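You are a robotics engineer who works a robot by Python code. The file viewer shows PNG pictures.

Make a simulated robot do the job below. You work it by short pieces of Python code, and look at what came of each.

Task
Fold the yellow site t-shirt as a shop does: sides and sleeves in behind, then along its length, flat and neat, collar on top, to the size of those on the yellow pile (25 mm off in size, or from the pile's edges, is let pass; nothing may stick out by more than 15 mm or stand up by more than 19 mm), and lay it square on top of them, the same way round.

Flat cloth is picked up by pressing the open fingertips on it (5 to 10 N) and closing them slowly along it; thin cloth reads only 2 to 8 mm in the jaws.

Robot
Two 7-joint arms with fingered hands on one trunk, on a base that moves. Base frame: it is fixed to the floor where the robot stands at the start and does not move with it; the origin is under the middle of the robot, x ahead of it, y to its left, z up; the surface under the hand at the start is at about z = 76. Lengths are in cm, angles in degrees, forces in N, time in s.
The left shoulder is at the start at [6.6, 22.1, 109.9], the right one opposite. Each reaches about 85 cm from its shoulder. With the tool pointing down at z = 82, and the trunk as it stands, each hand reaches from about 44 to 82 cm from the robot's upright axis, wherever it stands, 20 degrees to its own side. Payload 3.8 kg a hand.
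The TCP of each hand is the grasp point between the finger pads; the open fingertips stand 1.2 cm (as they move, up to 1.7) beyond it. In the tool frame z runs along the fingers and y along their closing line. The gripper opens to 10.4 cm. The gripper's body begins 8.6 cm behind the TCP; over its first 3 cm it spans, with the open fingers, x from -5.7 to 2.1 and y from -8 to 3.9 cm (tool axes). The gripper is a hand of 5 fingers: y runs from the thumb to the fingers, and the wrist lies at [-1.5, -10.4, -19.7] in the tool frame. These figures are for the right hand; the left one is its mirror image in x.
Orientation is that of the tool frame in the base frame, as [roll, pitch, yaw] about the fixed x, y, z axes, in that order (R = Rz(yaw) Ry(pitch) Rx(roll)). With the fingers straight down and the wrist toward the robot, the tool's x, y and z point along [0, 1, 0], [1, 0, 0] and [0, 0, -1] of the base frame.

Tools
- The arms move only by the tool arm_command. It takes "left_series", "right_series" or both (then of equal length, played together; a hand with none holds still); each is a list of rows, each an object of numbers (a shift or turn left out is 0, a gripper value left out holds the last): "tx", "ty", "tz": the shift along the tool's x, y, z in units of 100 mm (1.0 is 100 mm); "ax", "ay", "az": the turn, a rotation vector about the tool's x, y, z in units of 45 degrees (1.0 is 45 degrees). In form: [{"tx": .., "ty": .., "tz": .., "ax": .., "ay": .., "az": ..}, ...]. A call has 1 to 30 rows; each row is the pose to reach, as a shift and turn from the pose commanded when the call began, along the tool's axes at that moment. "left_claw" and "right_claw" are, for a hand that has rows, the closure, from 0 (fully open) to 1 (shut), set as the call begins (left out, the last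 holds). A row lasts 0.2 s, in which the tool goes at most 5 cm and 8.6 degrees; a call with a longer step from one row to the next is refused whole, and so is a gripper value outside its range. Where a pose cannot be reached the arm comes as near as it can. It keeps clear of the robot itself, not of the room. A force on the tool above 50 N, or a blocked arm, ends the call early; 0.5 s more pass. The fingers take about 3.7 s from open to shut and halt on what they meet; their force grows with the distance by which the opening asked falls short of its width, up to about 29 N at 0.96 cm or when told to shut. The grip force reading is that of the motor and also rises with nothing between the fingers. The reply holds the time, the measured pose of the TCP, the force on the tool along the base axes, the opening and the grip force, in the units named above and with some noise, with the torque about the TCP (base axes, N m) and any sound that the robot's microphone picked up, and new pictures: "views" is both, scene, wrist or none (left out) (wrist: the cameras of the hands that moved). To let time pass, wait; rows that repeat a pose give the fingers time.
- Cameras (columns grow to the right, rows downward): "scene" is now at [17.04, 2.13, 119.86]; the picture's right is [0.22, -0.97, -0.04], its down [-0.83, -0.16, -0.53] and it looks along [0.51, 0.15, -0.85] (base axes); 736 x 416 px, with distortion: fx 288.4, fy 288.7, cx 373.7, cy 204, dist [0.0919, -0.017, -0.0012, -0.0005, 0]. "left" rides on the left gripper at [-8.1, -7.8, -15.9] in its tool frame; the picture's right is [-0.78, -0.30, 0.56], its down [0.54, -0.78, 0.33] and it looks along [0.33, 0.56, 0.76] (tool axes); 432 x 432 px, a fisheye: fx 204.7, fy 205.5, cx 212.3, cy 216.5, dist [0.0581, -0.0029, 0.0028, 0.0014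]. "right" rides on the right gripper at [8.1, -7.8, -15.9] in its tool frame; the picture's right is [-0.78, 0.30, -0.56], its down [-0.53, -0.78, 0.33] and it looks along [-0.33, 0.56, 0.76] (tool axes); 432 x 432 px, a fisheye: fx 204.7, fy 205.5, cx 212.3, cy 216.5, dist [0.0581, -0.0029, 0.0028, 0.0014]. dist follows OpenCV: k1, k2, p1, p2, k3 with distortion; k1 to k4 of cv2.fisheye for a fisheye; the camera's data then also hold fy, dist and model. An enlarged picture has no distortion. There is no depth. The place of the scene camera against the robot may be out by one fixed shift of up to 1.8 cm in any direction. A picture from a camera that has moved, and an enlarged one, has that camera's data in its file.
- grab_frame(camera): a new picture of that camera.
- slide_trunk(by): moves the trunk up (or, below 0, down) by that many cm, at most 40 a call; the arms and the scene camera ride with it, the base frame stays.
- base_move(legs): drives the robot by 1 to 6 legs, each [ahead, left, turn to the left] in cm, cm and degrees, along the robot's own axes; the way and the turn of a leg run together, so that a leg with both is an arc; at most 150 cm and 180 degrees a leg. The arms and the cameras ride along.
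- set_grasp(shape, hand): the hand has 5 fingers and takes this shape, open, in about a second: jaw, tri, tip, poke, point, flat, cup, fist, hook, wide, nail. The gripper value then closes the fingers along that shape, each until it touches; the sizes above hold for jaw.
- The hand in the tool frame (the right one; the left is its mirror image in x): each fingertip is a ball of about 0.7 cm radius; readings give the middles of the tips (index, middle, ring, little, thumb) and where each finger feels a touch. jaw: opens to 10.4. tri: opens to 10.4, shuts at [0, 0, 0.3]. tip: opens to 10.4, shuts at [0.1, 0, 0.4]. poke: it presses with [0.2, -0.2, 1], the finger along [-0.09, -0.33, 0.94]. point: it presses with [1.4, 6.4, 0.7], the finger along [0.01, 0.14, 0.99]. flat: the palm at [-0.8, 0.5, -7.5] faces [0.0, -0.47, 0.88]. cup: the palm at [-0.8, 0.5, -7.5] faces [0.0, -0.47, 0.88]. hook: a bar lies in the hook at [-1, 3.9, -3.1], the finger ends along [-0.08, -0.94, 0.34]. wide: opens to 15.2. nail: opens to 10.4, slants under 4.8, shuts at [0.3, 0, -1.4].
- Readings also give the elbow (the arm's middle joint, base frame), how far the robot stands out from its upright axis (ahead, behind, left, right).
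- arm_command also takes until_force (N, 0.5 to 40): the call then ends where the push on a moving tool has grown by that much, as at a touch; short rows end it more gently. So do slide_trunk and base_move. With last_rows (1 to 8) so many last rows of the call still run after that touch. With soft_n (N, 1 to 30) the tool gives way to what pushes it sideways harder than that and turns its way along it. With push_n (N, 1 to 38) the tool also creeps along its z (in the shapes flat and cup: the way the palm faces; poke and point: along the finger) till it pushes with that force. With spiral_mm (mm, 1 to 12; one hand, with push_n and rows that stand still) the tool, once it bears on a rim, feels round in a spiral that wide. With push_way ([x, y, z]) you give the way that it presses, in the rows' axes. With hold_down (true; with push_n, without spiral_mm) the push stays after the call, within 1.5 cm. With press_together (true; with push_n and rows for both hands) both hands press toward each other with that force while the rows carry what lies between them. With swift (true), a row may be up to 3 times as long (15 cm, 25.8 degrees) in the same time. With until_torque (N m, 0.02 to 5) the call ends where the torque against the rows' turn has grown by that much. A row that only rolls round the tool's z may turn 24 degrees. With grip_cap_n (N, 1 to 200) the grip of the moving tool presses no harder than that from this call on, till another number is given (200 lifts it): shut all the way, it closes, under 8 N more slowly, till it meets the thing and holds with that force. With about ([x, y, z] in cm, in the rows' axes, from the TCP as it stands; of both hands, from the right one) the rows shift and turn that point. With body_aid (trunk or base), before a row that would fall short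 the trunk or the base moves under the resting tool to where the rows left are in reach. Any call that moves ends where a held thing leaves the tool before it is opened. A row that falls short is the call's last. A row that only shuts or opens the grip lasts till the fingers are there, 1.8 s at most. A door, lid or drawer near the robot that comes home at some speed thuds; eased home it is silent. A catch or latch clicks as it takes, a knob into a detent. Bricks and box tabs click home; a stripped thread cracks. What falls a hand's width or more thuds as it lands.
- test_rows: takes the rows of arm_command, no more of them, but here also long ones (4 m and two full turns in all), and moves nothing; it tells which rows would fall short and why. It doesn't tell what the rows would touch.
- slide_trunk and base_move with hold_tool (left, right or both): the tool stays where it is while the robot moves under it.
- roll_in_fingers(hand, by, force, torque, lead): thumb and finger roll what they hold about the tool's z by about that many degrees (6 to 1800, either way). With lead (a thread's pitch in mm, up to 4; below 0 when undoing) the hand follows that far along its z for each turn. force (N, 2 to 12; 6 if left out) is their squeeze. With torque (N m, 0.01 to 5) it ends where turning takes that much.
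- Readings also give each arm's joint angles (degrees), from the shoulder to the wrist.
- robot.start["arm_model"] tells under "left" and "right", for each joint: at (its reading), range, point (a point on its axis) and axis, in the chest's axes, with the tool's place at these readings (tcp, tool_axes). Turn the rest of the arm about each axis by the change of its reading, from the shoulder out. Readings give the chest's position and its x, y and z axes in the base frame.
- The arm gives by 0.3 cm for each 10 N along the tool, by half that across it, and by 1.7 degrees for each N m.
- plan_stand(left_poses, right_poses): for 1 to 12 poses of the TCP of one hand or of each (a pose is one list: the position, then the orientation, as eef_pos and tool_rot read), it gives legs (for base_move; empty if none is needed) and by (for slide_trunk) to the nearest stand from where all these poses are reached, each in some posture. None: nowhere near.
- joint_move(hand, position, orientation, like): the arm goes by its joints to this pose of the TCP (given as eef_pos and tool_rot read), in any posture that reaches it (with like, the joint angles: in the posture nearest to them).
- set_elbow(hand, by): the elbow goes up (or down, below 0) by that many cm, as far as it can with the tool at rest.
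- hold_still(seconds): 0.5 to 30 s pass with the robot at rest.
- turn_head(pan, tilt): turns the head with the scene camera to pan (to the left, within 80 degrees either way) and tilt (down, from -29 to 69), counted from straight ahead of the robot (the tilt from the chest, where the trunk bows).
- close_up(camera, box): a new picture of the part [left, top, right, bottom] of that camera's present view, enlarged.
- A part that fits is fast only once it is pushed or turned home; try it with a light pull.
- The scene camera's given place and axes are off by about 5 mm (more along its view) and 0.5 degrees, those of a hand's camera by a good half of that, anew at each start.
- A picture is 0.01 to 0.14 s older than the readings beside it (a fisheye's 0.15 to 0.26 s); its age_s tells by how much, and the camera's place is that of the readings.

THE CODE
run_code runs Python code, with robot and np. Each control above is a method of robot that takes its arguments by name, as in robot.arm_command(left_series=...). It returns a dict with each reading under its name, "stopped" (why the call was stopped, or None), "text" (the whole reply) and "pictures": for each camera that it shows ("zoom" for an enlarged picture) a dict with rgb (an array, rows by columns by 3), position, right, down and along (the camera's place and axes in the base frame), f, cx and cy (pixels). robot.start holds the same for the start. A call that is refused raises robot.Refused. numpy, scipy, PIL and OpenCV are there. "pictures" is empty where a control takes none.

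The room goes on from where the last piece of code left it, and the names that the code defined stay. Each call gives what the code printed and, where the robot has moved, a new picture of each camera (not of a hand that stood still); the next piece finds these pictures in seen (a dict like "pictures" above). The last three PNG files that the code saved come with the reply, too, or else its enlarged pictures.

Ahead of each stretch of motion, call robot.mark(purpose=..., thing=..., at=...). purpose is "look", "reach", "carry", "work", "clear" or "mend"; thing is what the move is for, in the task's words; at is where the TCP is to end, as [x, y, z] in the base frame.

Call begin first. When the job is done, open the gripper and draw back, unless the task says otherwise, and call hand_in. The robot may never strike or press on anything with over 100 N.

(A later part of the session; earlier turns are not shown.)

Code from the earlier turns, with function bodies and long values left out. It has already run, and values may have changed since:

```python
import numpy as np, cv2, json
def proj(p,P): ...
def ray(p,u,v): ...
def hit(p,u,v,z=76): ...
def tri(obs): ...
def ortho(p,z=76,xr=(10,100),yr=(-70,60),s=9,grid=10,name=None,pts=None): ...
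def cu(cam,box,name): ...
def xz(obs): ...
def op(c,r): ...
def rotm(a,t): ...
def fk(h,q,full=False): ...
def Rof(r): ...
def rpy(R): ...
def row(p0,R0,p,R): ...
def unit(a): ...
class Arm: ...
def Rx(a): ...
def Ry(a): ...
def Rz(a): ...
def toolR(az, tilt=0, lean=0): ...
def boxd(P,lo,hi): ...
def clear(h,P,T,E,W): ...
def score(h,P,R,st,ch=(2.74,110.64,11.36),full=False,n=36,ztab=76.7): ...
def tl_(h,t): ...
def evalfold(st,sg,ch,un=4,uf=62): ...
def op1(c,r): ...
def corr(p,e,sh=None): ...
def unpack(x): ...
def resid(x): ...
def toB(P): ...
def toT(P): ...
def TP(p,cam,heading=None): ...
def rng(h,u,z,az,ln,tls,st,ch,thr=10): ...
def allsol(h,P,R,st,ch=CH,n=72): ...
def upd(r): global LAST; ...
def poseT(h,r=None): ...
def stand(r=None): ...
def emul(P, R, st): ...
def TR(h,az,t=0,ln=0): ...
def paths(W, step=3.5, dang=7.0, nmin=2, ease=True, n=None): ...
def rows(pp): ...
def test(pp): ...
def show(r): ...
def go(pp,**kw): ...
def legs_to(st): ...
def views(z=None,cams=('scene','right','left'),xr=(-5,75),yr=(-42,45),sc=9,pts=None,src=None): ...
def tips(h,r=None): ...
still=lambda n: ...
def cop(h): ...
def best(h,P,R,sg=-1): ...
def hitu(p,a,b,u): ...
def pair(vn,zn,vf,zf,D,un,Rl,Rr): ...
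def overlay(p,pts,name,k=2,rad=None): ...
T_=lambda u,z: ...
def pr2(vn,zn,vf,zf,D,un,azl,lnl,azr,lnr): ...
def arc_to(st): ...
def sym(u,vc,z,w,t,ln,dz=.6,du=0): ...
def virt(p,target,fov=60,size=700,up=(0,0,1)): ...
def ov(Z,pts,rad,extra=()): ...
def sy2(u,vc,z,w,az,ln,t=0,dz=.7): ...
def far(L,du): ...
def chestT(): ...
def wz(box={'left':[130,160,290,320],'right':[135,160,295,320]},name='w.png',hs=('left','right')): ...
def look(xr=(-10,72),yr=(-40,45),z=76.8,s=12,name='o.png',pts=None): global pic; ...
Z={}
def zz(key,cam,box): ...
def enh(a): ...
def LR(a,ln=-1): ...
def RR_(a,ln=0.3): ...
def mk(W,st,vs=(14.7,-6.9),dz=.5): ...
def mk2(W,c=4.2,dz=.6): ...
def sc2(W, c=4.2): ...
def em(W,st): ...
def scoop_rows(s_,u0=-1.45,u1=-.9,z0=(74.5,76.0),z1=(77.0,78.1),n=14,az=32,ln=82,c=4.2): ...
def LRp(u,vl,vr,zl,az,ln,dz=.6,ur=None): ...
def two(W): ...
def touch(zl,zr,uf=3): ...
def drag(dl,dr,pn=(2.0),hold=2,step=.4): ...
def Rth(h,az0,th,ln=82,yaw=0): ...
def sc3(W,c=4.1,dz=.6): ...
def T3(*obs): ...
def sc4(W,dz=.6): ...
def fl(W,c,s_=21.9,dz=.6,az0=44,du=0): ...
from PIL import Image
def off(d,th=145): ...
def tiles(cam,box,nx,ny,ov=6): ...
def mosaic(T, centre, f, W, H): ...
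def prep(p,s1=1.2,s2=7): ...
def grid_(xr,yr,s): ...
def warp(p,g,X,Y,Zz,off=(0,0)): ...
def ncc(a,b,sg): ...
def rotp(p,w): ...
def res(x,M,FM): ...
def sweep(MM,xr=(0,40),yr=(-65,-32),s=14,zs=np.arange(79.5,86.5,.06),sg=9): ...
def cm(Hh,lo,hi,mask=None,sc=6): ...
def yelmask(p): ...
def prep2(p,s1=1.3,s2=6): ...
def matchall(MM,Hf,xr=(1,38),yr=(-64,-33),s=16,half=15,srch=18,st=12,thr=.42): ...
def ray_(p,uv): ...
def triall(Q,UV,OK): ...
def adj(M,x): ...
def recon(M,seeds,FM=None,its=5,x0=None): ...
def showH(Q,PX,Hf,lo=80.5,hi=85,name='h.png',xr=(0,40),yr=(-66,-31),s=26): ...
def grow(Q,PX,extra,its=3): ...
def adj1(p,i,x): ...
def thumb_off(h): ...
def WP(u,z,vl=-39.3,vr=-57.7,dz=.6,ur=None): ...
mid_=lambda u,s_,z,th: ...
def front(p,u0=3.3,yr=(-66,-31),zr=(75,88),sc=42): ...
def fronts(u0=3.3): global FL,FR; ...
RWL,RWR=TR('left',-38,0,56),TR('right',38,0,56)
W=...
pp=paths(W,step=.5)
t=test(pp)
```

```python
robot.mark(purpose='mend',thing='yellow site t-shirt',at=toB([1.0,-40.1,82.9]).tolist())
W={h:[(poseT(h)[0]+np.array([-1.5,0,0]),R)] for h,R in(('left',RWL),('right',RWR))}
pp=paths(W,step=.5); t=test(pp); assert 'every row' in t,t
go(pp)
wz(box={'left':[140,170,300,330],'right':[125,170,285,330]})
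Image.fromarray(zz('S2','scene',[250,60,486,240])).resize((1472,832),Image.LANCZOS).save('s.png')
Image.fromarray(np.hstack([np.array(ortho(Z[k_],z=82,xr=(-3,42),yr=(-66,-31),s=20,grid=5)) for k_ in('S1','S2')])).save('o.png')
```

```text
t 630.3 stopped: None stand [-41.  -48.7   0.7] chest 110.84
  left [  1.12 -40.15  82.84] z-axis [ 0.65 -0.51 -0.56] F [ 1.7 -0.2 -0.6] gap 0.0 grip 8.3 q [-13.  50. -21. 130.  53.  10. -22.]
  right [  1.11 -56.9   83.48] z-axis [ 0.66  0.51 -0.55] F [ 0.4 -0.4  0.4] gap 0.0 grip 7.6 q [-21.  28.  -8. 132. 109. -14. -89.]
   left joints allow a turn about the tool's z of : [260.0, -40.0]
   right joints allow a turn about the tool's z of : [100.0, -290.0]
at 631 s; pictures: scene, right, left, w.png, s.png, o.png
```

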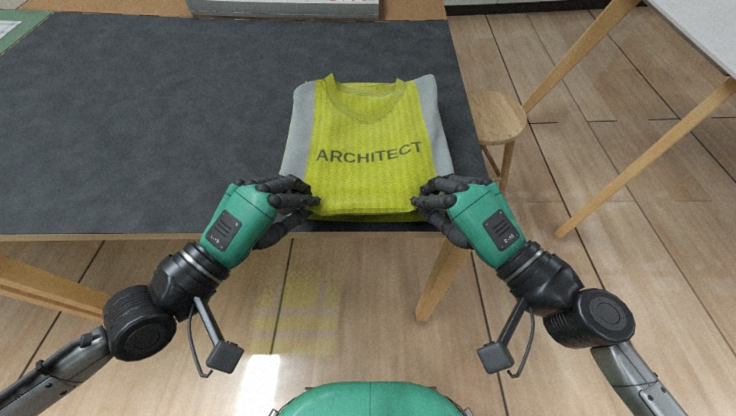

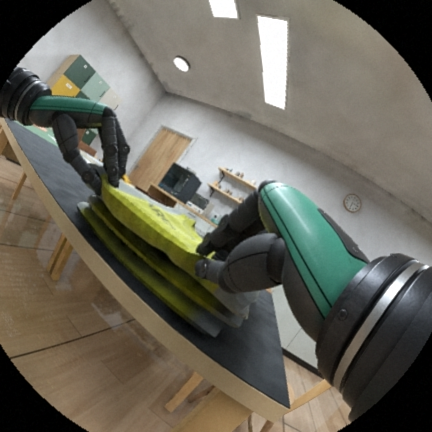

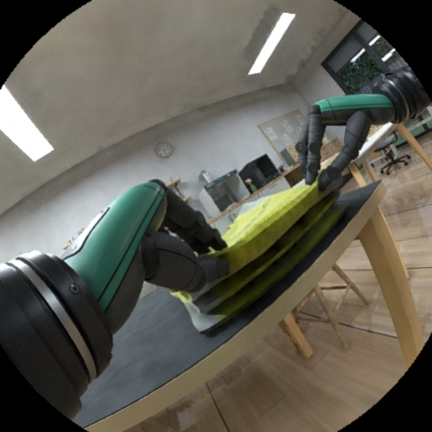

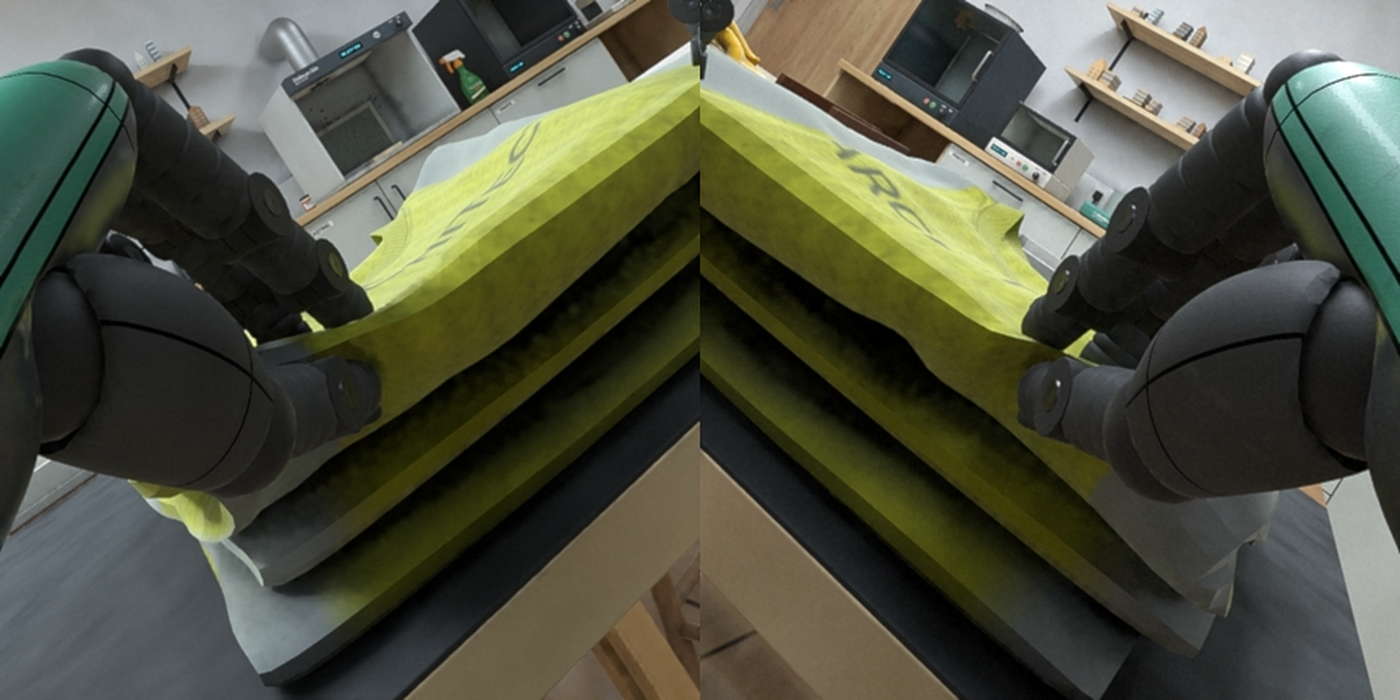

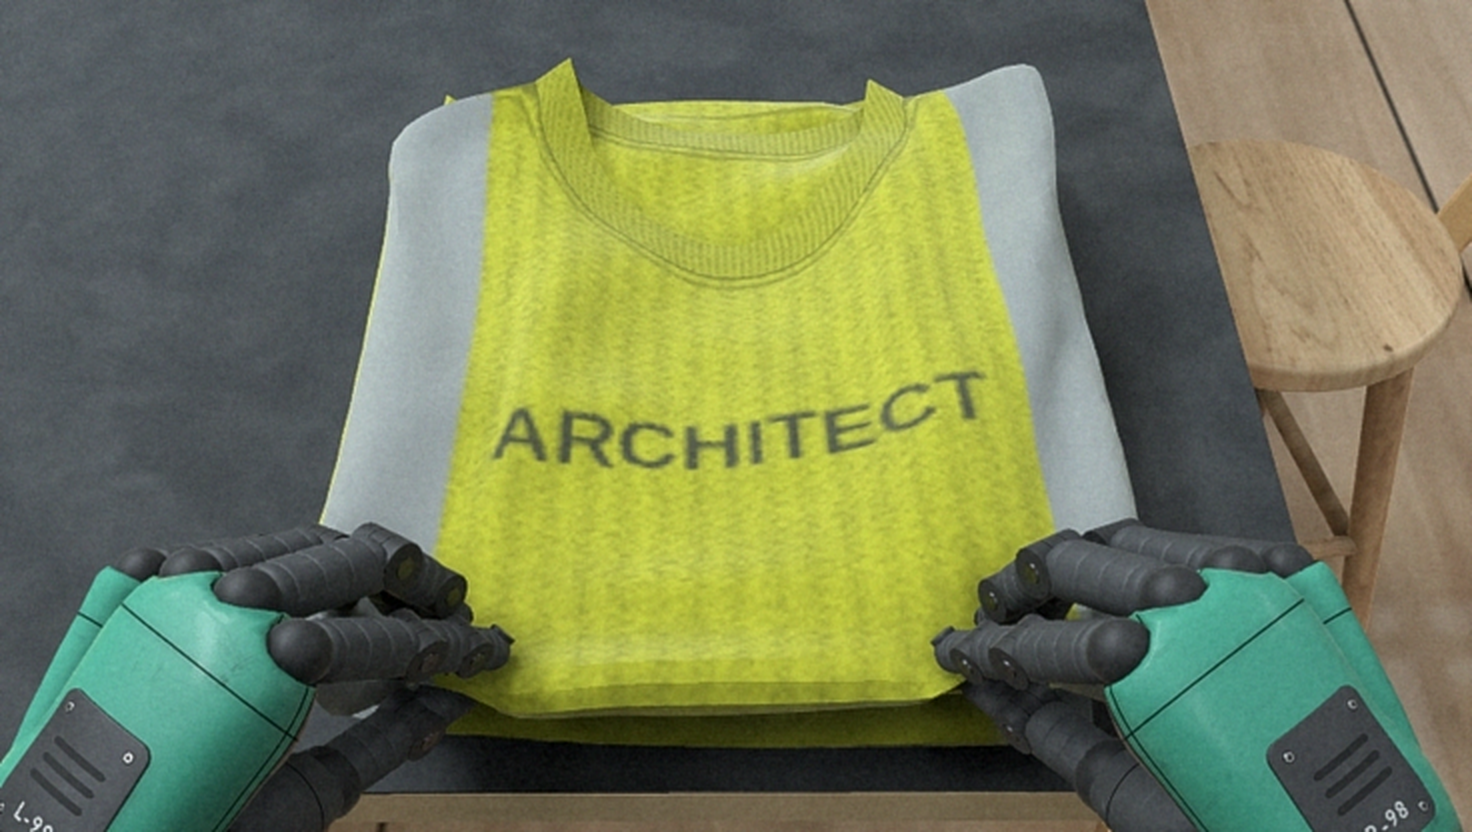

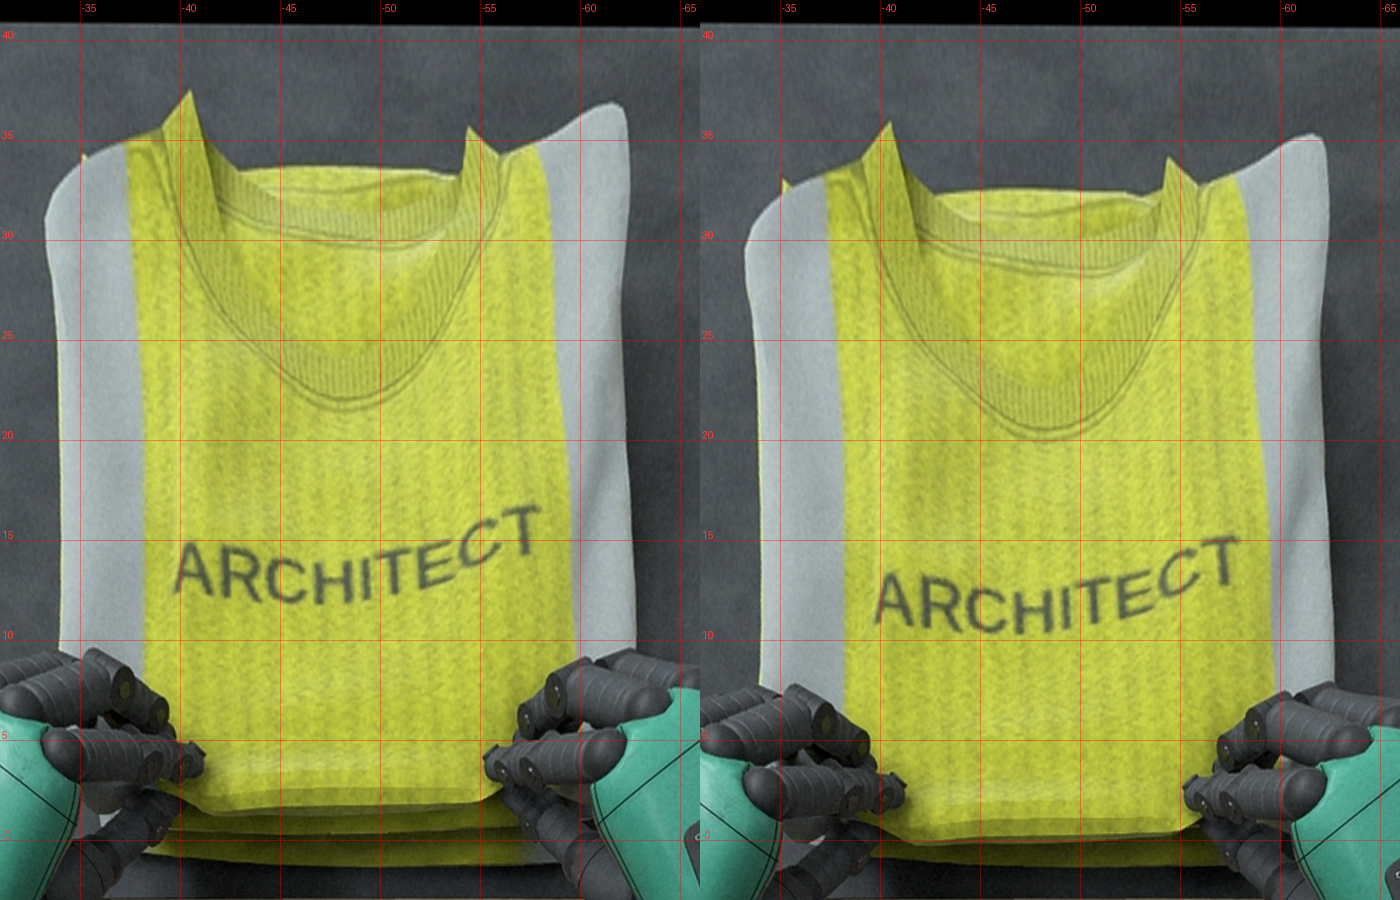

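```python
robot.mark(purpose='mend',thing='yellow site t-shirt',at=toB([-.4,-40.1,82.7]).tolist())
W={h:[(poseT(h)[0]+np.array([-1.45,0,-.1]),R)] for h,R in(('left',RWL),('right',RWR))}
pp=paths(W,step=.5); t=test(pp); assert 'every row' in t,t
go(pp)
zz('S3','scene',[250,60,486,240])
Image.fromarray(np.hstack([np.array(ortho(Z[k_],z=82,xr=(-3,42),yr=(-66,-31),s=20,grid=5)) for k_ in('S0','S3')])).save('o.png')
```

```text
t 631.8 stopped: None stand [-41.  -48.7   0.7] chest 110.85
  left [ -0.37 -40.18  82.7 ] z-axis [ 0.66 -0.51 -0.56] F [ 1.7  0.1 -1. ] gap 0.0 grip 8.0 q [-18.  50. -19. 132.  53.  11. -24.]
  right [ -0.3  -56.88  83.33] z-axis [ 0.65  0.51 -0.56] F [ 0.5 -0.4  0.3] gap 0.0 grip 8.3 q [-24.  28.  -7. 133. 111. -14. -92.]
   left joints allow a turn about the tool's z of : [260.0, -40.0]
   right joints allow a turn about the tool's z of : [80.0, -220.0]
at 632 s; pictures: scene, right, left, o.png
```

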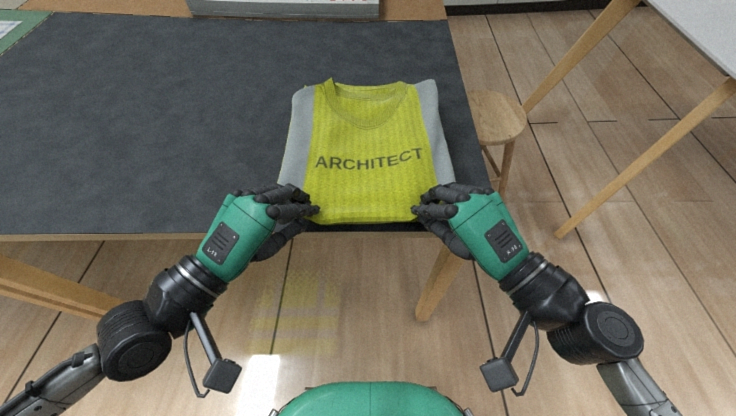

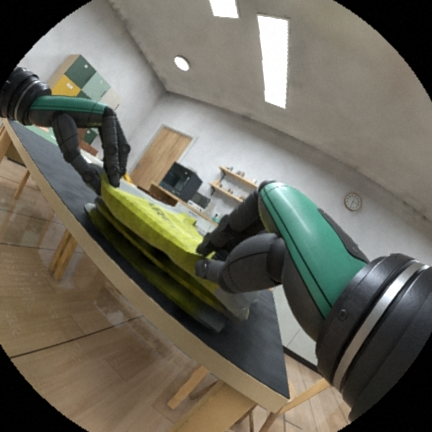

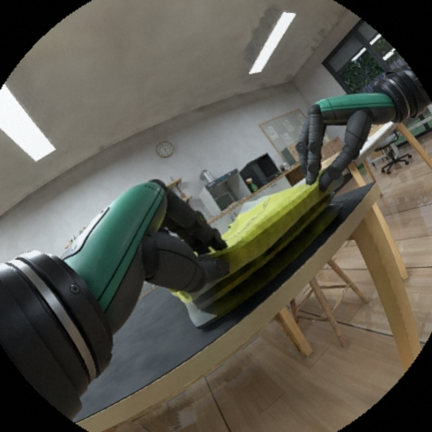

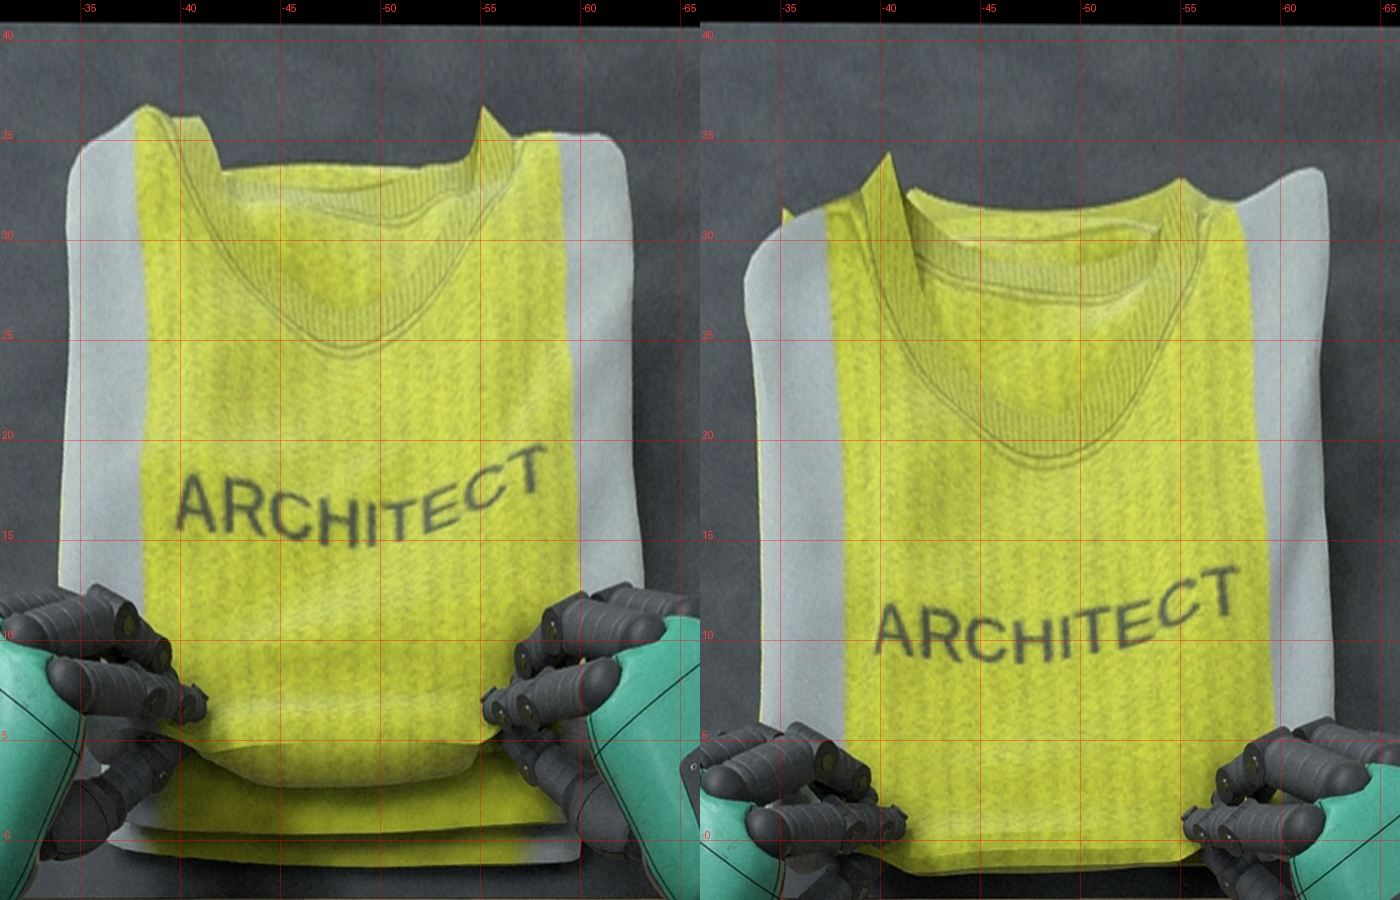

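```python
robot.mark(purpose='mend',thing='yellow site t-shirt',at=toB([22,-37.5,92]).tolist())
PL_,PR_=poseT('left')[0].copy(),poseT('right')[0].copy()
o2=lambda d:((PL_+np.array(d),RWL),(PR_+np.array(d)*[1,-1,1],RWR))
pre=two([o2([0,0,0]),o2([0,0,0]),o2([0,0,0]),o2([-.1,0,0]),o2([-.5,.1,0]),o2([-1.2,.3,.1])])
Wp=two([o2([-1.2,.3,.1]),o2([-3,1,1.5]),LRp(-2,-38,-59,90,36,47),LRp(9,-37.5,-59.5,93.5,34,35),LRp(22,-37.5,-59.5,92,33,25)])
p2=paths(Wp,step=2.6); pp={h:pre[h]+p2[h][2:] for h in pre}
t=test(pp); print(t,len(pp['left'])); assert 'every row' in t
print(np.array([p[0] for p in pp['left']]).round(1))
go(pp,left_claw=.68,right_claw=.68)
wz(box={'left':[150,130,370,350],'right':[55,130,275,350]})
look(xr=(-5,45),yr=(-70,-25),z=82,s=18)
```

```text
left hand would fall short: row 8, 9, 10, 11, 12, 13 (row 8: joint 4 at its end (1 is at the shoulder); short by 1.8 cm and 2.0 degrees; another posture of the arm reaches the last pose; with body_aid the robot looks for a place from which the rows are in reach)
right hand would fall short: row 8, 9, 10, 11, 12, 13, 14, 15, 16, 17, 18, 19, 20 (row 8: joint 4 at its end (1 is at the shoulder); short by 2.5 cm and 3.0 degrees; another posture of the arm reaches the last pose; with body_aid the robot looks for a place from which the rows are in reach) 20
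Traceback (most recent call last):
  File "code249", line 7, in <module>
    t=test(pp); print(t,len(pp['left'])); assert 'every row' in t
                                                 ^^^^^^^^^^^^^^^^
AssertionError
at 632 s; pictures: scene
```

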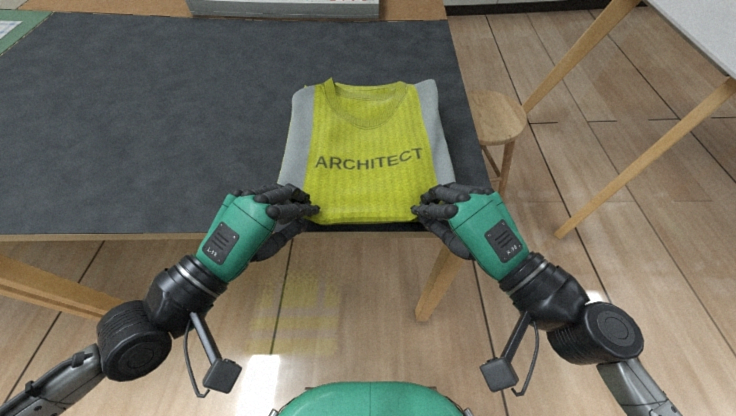

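```python
def tryp(Wl):
    p2=paths(two([o2([-1.0,.5,0])]+Wl),step=2.6); pp={h:pre[h][:5]+p2[h] for h in pre}
    return pp,test(pp)
cands=[[LRp(-2.8,-38,-59,82.8,48,64),LRp(-2.8,-33,-64,84.5,58,68),LRp(2,-29,-68,88,58,62),LRp(12,-33,-64,92,45,44),LRp(22,-37.5,-59.5,92,33,25)],
       [LRp(-2.8,-39,-58,83,46,66),LRp(-3,-38,-59,86,54,76),LRp(0,-37,-60,90,54,76),LRp(10,-37,-60,92,46,52),LRp(22,-37.5,-59.5,92,33,25)]]
for c in cands:
    pp,t=tryp(c); print(t[:400],len(pp['left']))
    print(np.array([np.r_[P+R@[0,-2.45,.3],P+R@[1,2.4,.3]] for P,R in pp['left']]).round(1)[5:19])
```

```text
every row is in reach 23
[[ -2.2 -39.   80.5   0.6 -39.9  84.5]
 [ -2.9 -38.4  80.5  -0.4 -39.3  84.6]
 [ -3.4 -37.6  80.5  -1.1 -38.5  84.8]
 [ -3.3 -35.7  80.8  -1.2 -36.7  85.3]
 [ -3.2 -33.1  81.8  -1.3 -34.1  86.3]
 [ -2.7 -31.1  82.9  -0.8 -32.2  87.3]
 [ -0.9 -29.3  84.2   1.  -30.5  88.6]
 [  1.2 -28.3  85.5   3.2 -29.7  89.8]
 [  3.  -28.4  86.7   5.3 -29.9  90.8]
 [  5.  -29.1  87.9   7.5 -30.7  91.9]
 [  7.1 -30.1  89.    9.9 -31.7  92.8]
 [  9.3 -31.1  89.8  12.3 -32.9  93.4]
 [ 11.4 -32.1  90.1  14.6 -33.9  93.4]
 [ 13.5 -33.1  90.2  17.  -34.8  93.3]]
every row is in reach 22
[[ -2.2 -39.   80.5   0.6 -39.9  84.5]
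 [ -2.9 -38.7  80.5  -0.4 -39.6  84.7]
 [ -3.3 -38.5  80.6  -1.1 -39.3  85. ]
 [ -3.3 -38.2  81.4  -1.4 -38.8  86. ]
 [ -3.2 -37.8  83.3  -1.7 -38.2  88. ]
 [ -2.4 -37.2  85.4  -0.9 -37.6  90.1]
 [ -0.5 -36.8  87.3   1.  -37.1  92.1]
 [  1.3 -36.6  88.2   3.1 -37.2  92.8]
 [  3.5 -36.4  88.9   5.6 -37.3  93.3]
 [  6.  -36.3  89.5   8.4 -37.4  93.7]
 [  8.4 -36.1  89.8  11.1 -37.5  93.7]
 [ 10.7 -36.   90.   13.7 -37.6  93.6]
 [ 13.  -36.   90.1  16.3 -37.6  93.4]
 [ 15.2 -36.1  90.3  18.9 -37.7  93.2]]
at 632 s; pictures: scene
```

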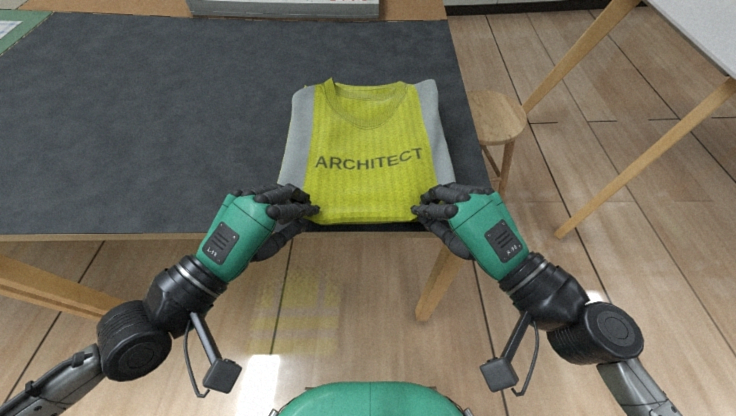

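```python
pp,t=tryp(cands[0]); assert 'every row' in t
go(pp,left_claw=.68,right_claw=.68)
wz(box={'left':[150,130,370,350],'right':[55,130,275,350]})
look(xr=(-5,45),yr=(-70,-25),z=82,s=18)
```

```text
t 637.3 stopped: None stand [-41.  -48.7   0.7] chest 110.92
  left [ 22.02 -37.39  91.99] z-axis [ 0.35 -0.23 -0.91] F [ 0.9 -0.1 -0.7] gap 3.38 grip 0.0 q [ 134.   43. -140.  104.   19.  -11.   96.]
  right [ 21.96 -59.69  92.61] z-axis [ 0.35  0.23 -0.91] F [ 0.2 -0.6  0.6] gap 3.2 grip 0.0 q [ 58.  45. -42. 105.  52. -49.  12.]
   left joints allow a turn about the tool's z of : [360.0, -160.0]
   right joints allow a turn about the tool's z of : [130.0, -170.0]
at 637 s; pictures: scene, right, left, w.png, o.png
```

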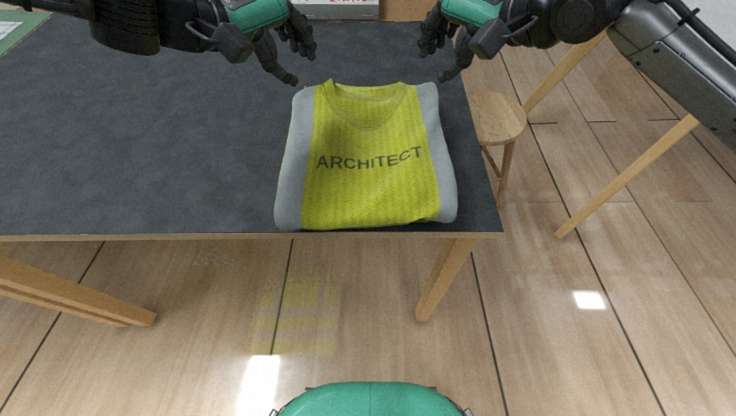

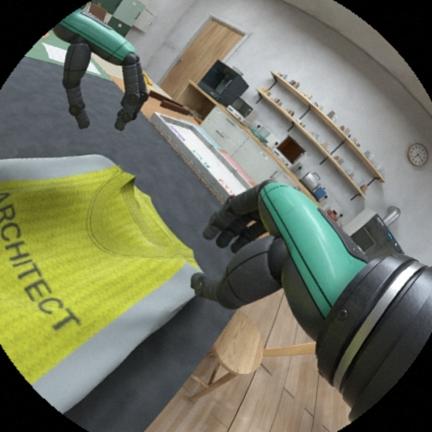

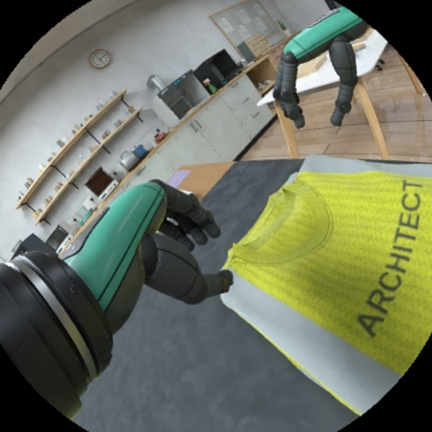

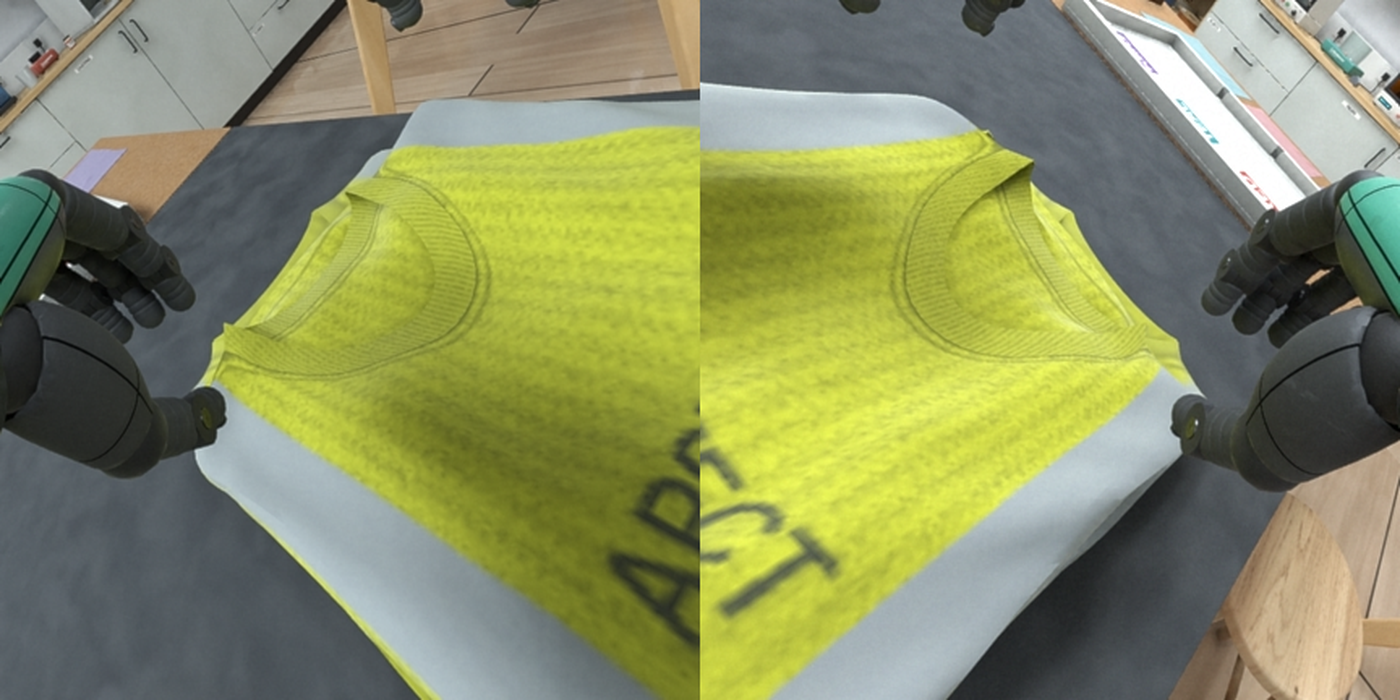

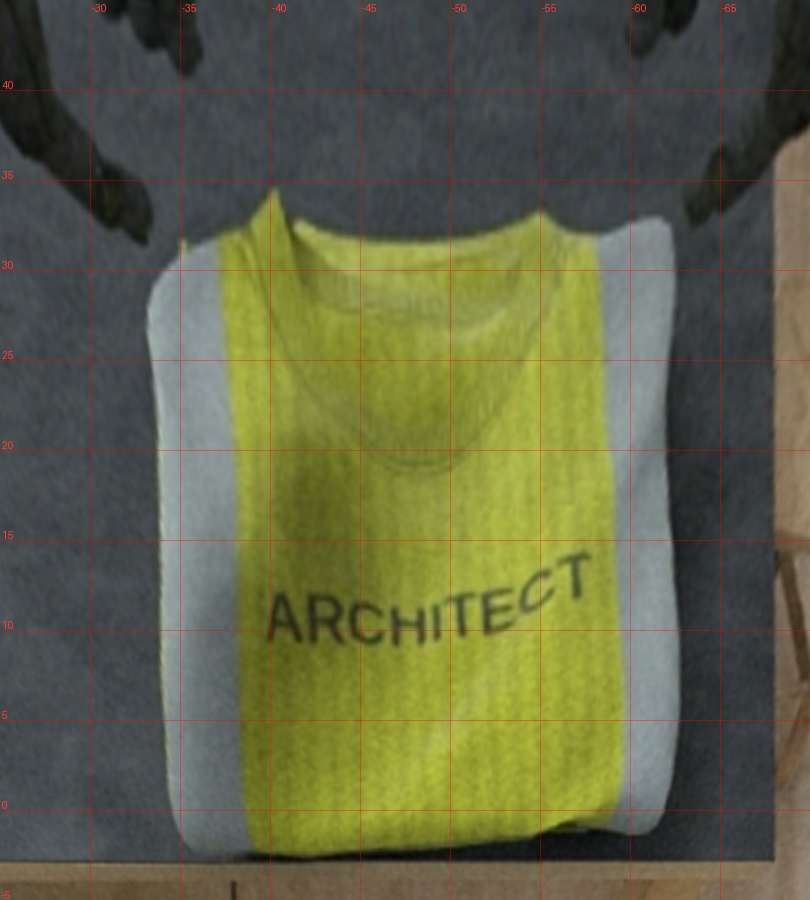

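```python
C1=[24,-48.4,83]
M2={'L':mosaic(tiles('left',[205,145,395,370],3,3),C1,800,1300,1100),'R':mosaic(tiles('right',[30,140,225,370],3,3),C1,800,1300,1100),'S':mosaic(tiles('scene',[270,68,462,240],2,3),[16,-48.4,82],1900,1300,1100)}
for n in 'LRS': Image.fromarray(M2[n]['rgb']).save(f'm{n}.png'); print(M2[n]['position'].round(1))
```

```text
[  5.8 -36.7 103.2]
[  6.1 -60.  103.9]
[-23.  -49.8 118.9]
at 637 s; pictures: mL.png, mR.png, mS.png
```

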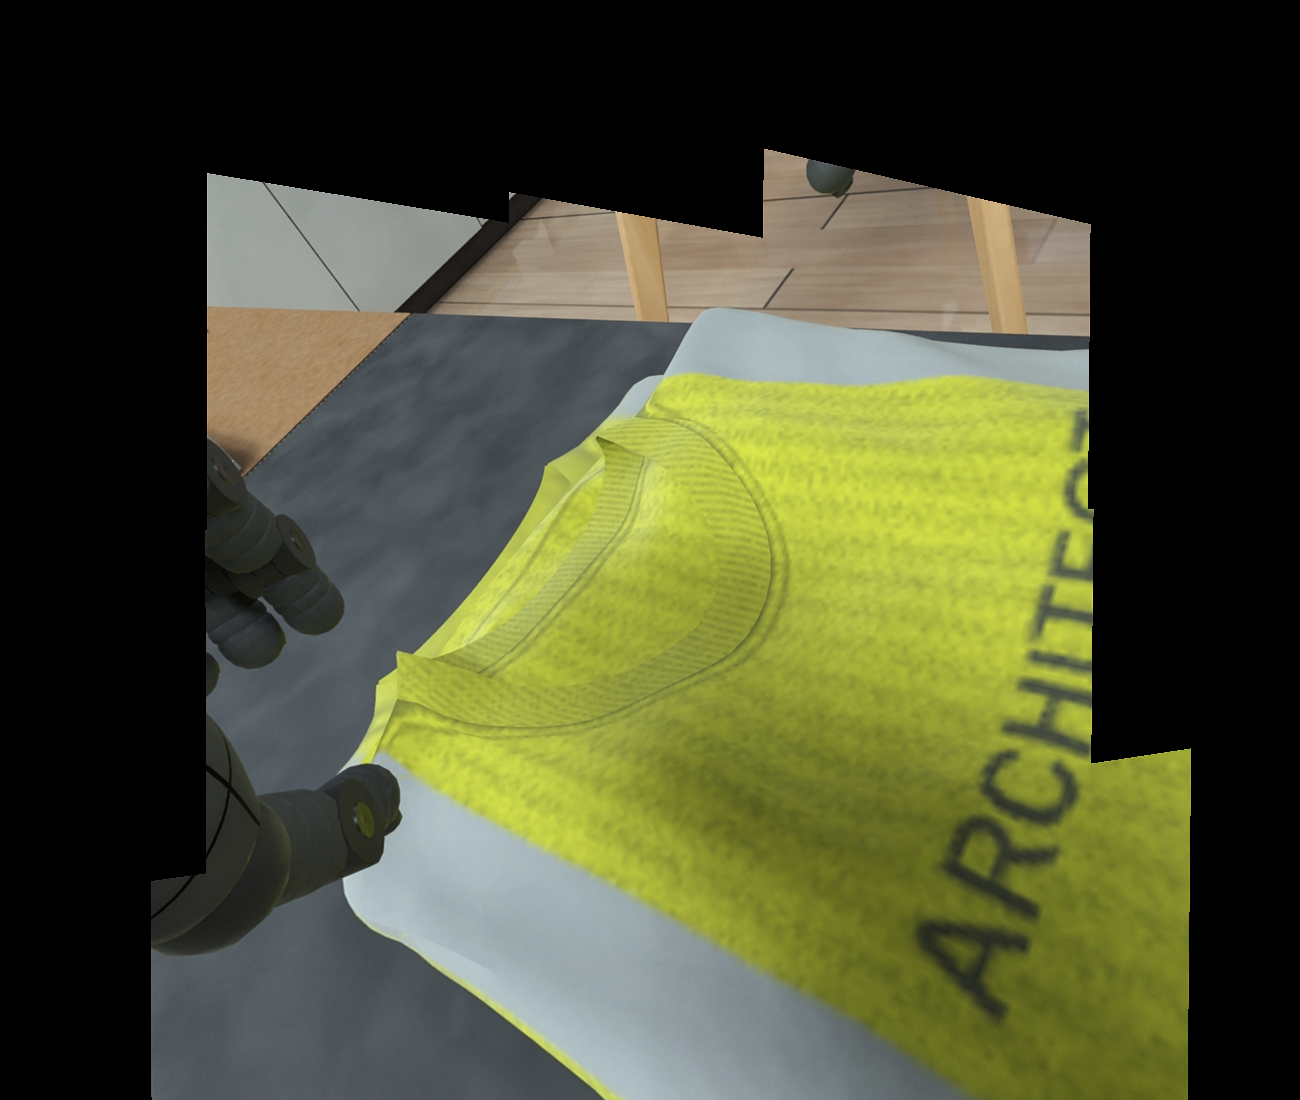

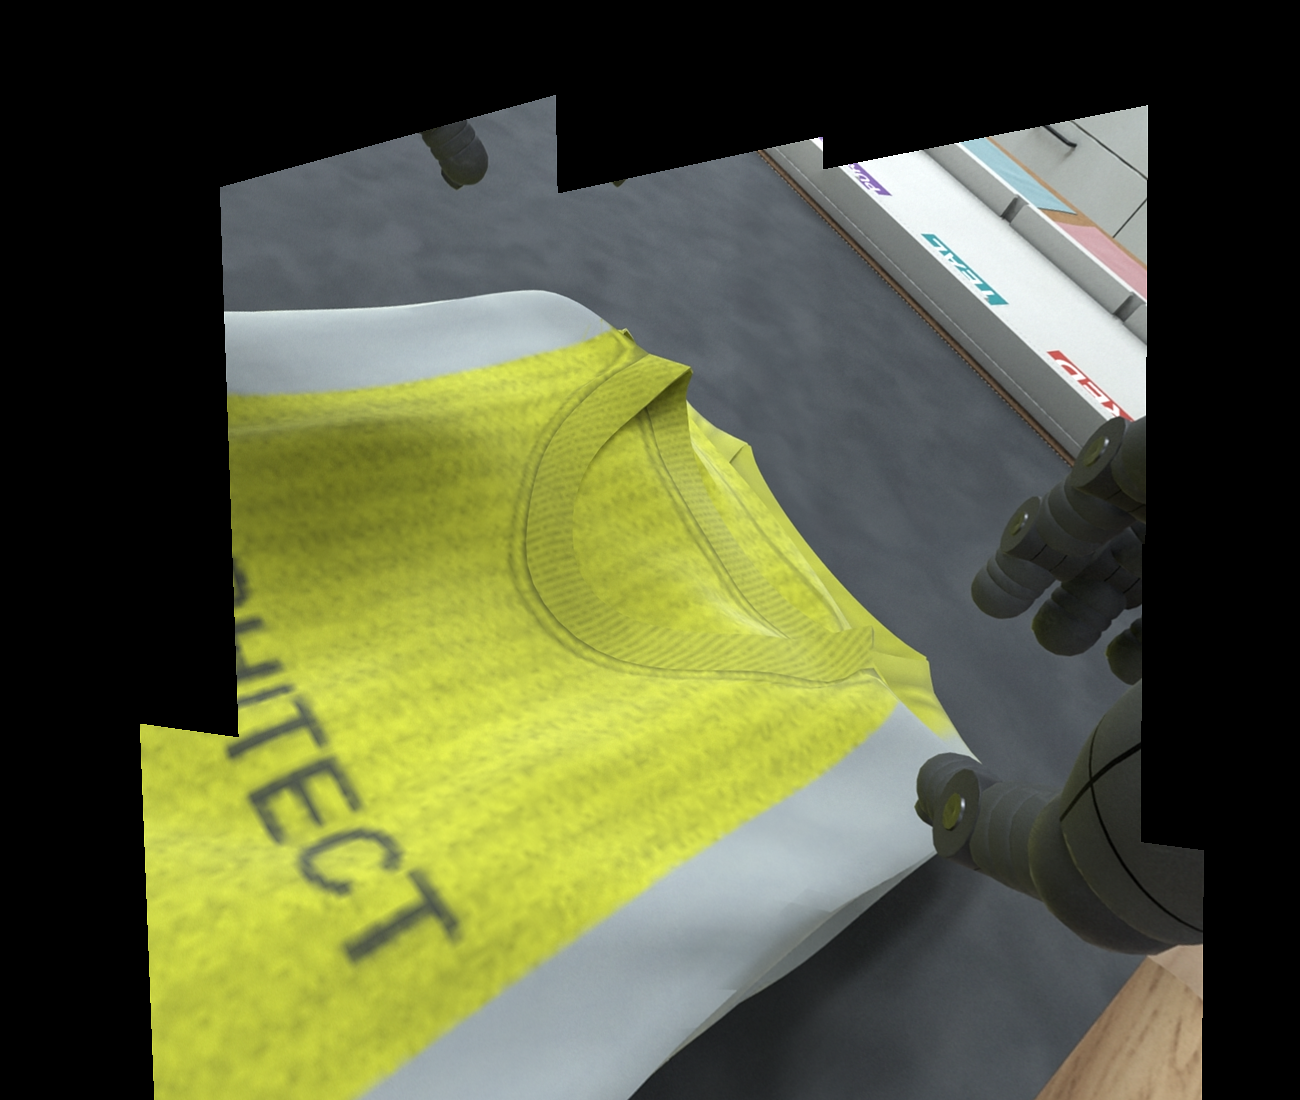

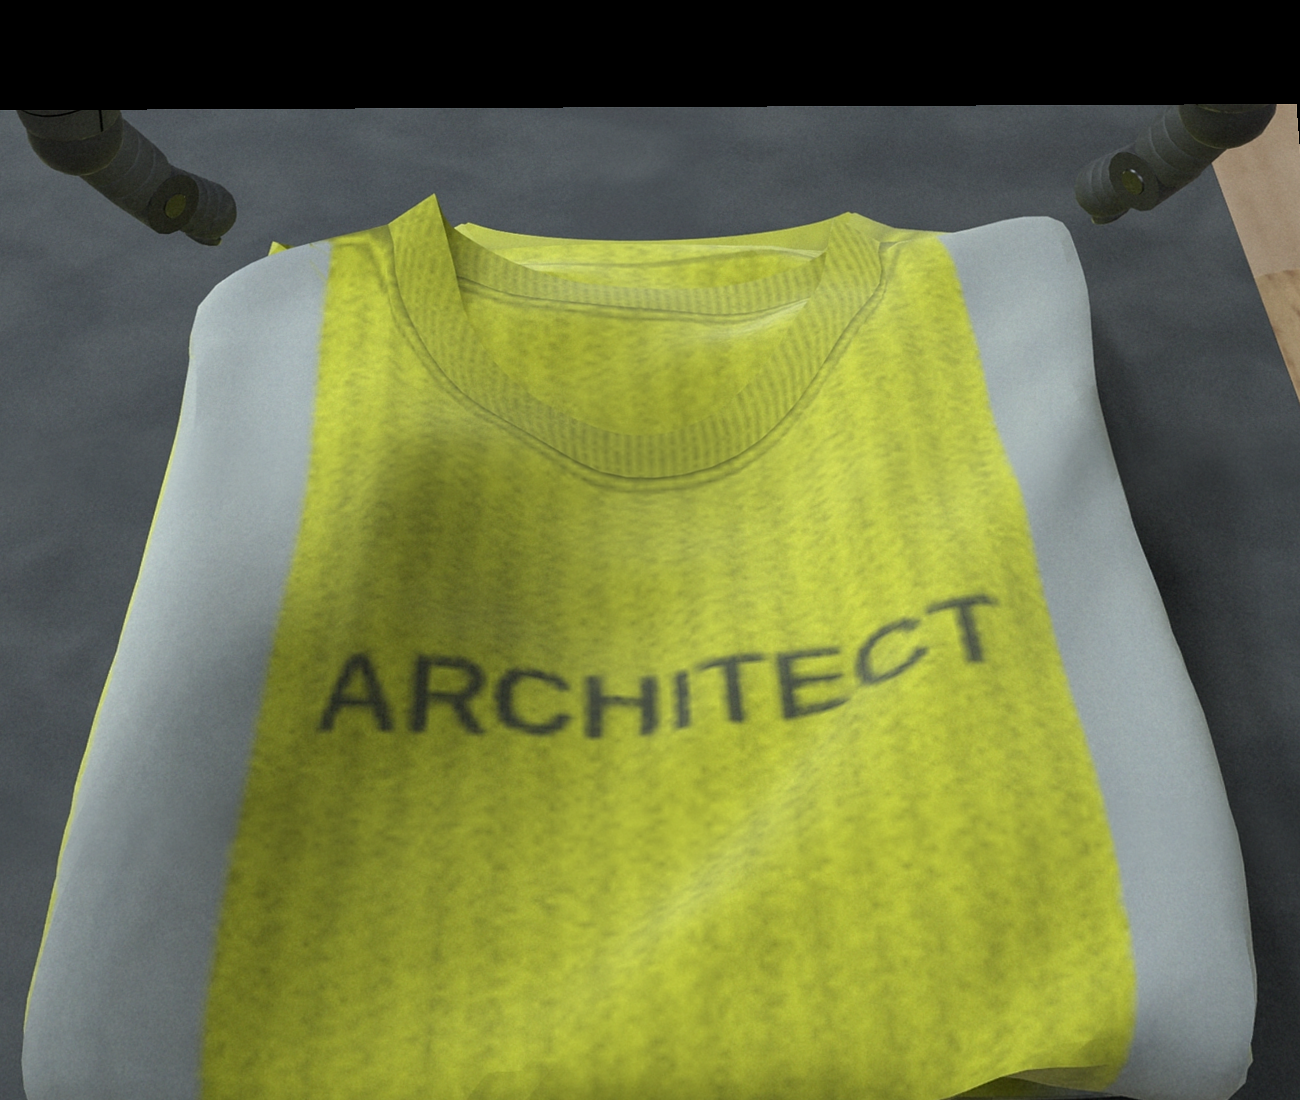

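```python
FM2={'Ltip':((398,652),(691,368),(434,194)),'Rtip':((597,438),(873,628),(838,215)),'Lstripe':((380,750),(617,330),(330,241)),'Rstripe':((664,376),(899,702),(940,236)),'pLtip':((379,683),(749,446),(465,224)),'pRtip':((545,467),(927,657),(851,212)),'Afoot':((1000,1015),None,(322,729)),'Tfoot':(None,(352,960),(977,661)),'Lneck':((400,702),(648,355),(388,226)),'Rneck':((637,417),(875,669),(878,243)),'Lsh':((346,895),(535,291),(200,305)),'Rsh':((712,309),None,(1050,219))}
for n,f in FM2.items():
    X,e=tri([(M2[c],*t) for c,t in zip('LRS',f) if t]); print(n,X.round(1),e)
seeds2=[(28,-38,84.3),(28.5,-58,83.5),(9,-40.3,84),(9.5,-56.8,84.3),(21,-49,81.9),(15,-49,82.3),(27,-48,81.5),(9,-49,83),(20,-40,83.8),(20,-57,83.7),(20,-44,82.6),(14,-57,84),(14,-40,83.6),(4,-49,83),(4,-57,84),(4,-40,84)]
FM2b={k_:v for k_,v in FM2.items() if k_ not in('Lsh','Rsh')}
x2,PX3,Hf3=recon(M2,seeds2,FM2b,its=5); Q2=adj(M2,x2); print(x2.round(1)); showH(Q2,PX3,Hf3,hi=85.6)
for n,f in FM2.items(): print(n,tri([(Q2[c],*t) for c,t in zip('LRS',f) if t])[0].round(1))
```

```text
Ltip [ 30.7 -40.9  84.3] [0.23, 0.17, 0.18]
Rtip [ 32.2 -54.4  82.1] [0.48, 0.2, 0.32]
Lstripe [ 28.6 -37.7  83.9] [0.24, 0.21, 0.15]
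Rstripe [ 29.6 -57.6  83.1] [0.31, 0.17, 0.2]
pLtip [ 39.3 -40.5  77.3] [0.18, 0.11, 0.18]
pRtip [ 40.2 -55.7  77.1] [0.34, 0.2, 0.19]
Afoot [  8.7 -40.   82.5] [0.24, 0.24]
Tfoot [  9.6 -56.7  84.2] [0.04, 0.04]
Lneck [ 29.3 -39.4  83.9] [0.27, 0.17, 0.22]
Rneck [ 30.7 -55.9  82.1] [0.39, 0.23, 0.17]
Lsh [ 26.8 -33.5  82.9] [0.18, 0.27, 0.21]
Rsh [ 28.4 -61.   84.3] [0.36, 0.36]
0 693 654 0.015
1 796 771 0.011
2 818 775 0.01
3 798 785 0.009
4 803 792 0.009
[-1.7  0.6  0.2  0.2 -0.5  0.9  0.6 -0.4  0.4  0.   0.3 -0.8  0.9 -0.1 -0.5 -0.2  0.2 -0.1]
Ltip [ 30.2 -41.   84.7]
Rtip [ 31.5 -54.4  82.7]
Lstripe [ 28.3 -37.8  84.3]
Rstripe [ 28.9 -57.5  83.7]
pLtip [ 38.6 -40.7  78. ]
pRtip [ 39.2 -55.5  77.9]
Afoot [  8.6 -40.1  82.8]
Tfoot [  9.6 -56.6  84.1]
Lneck [ 28.9 -39.6  84.3]
Rneck [ 30.  -55.8  82.7]
Lsh [ 26.6 -33.7  83.1]
Rsh [ 27.9 -60.8  84.9]
at 637 s; pictures: h.png
```

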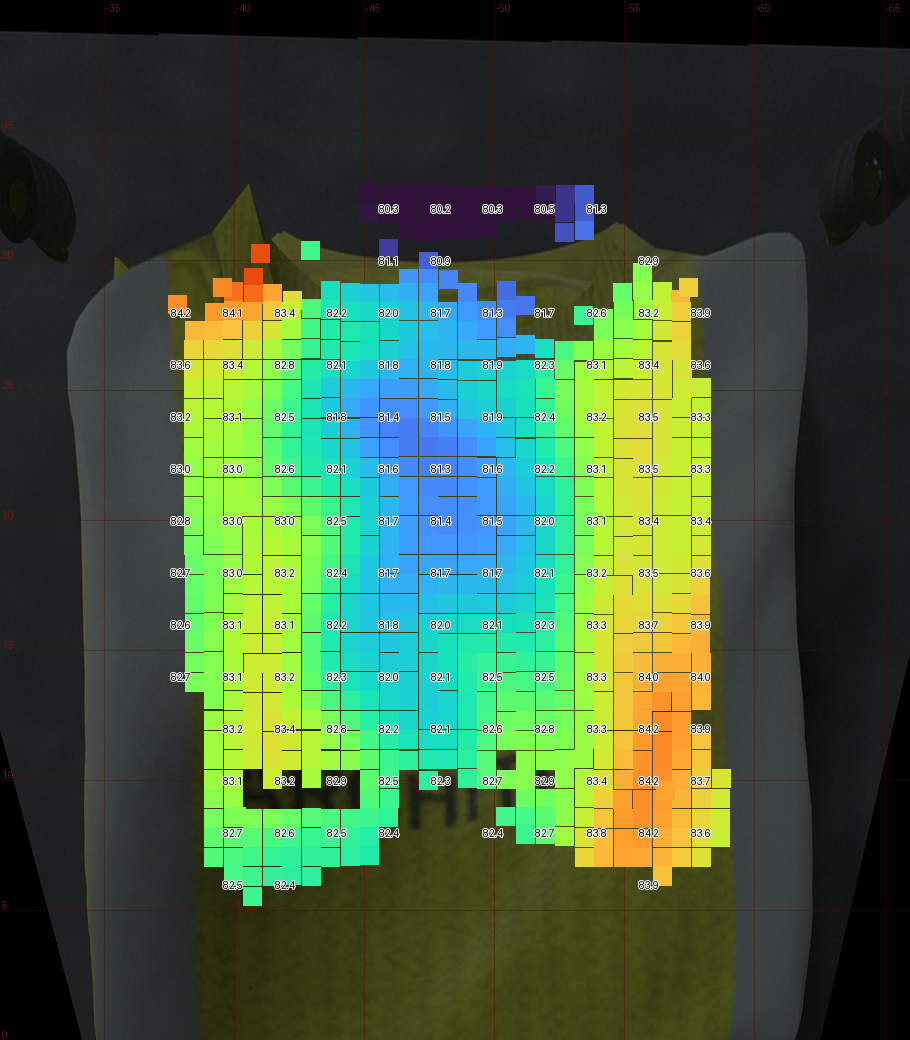

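```python
robot.mark(purpose='mend',thing='yellow site t-shirt',at=toB([25.7,-37.4,82.8]).tolist())
AZ,LN=15,9
W=two([LRp(23.6,-37.4,-58.7,87.5,AZ+4,LN+4,ur=24.4),LRp(24.6,-37.4,-58.5,85.2,AZ,LN,ur=25.4)])
pp=paths(W,step=1.6,dang=4); t=test(pp); print(t,len(pp['left'])); assert 'every row' in t
# check the whole stroke ahead
chk=paths(two([LRp(23.6,-37.4,-58.7,87.5,AZ+4,LN+4,ur=24.4),LRp(25.5,-37.4,-58.5,82.6,AZ,LN,ur=26.4),LRp(34,-37.9,-58.9,82.2,AZ,LN,ur=34.3)]),step=1.5); print(test(chk))
```

```text
every row is in reach 9
every row is in reach
at 637 s; pictures: scene
```

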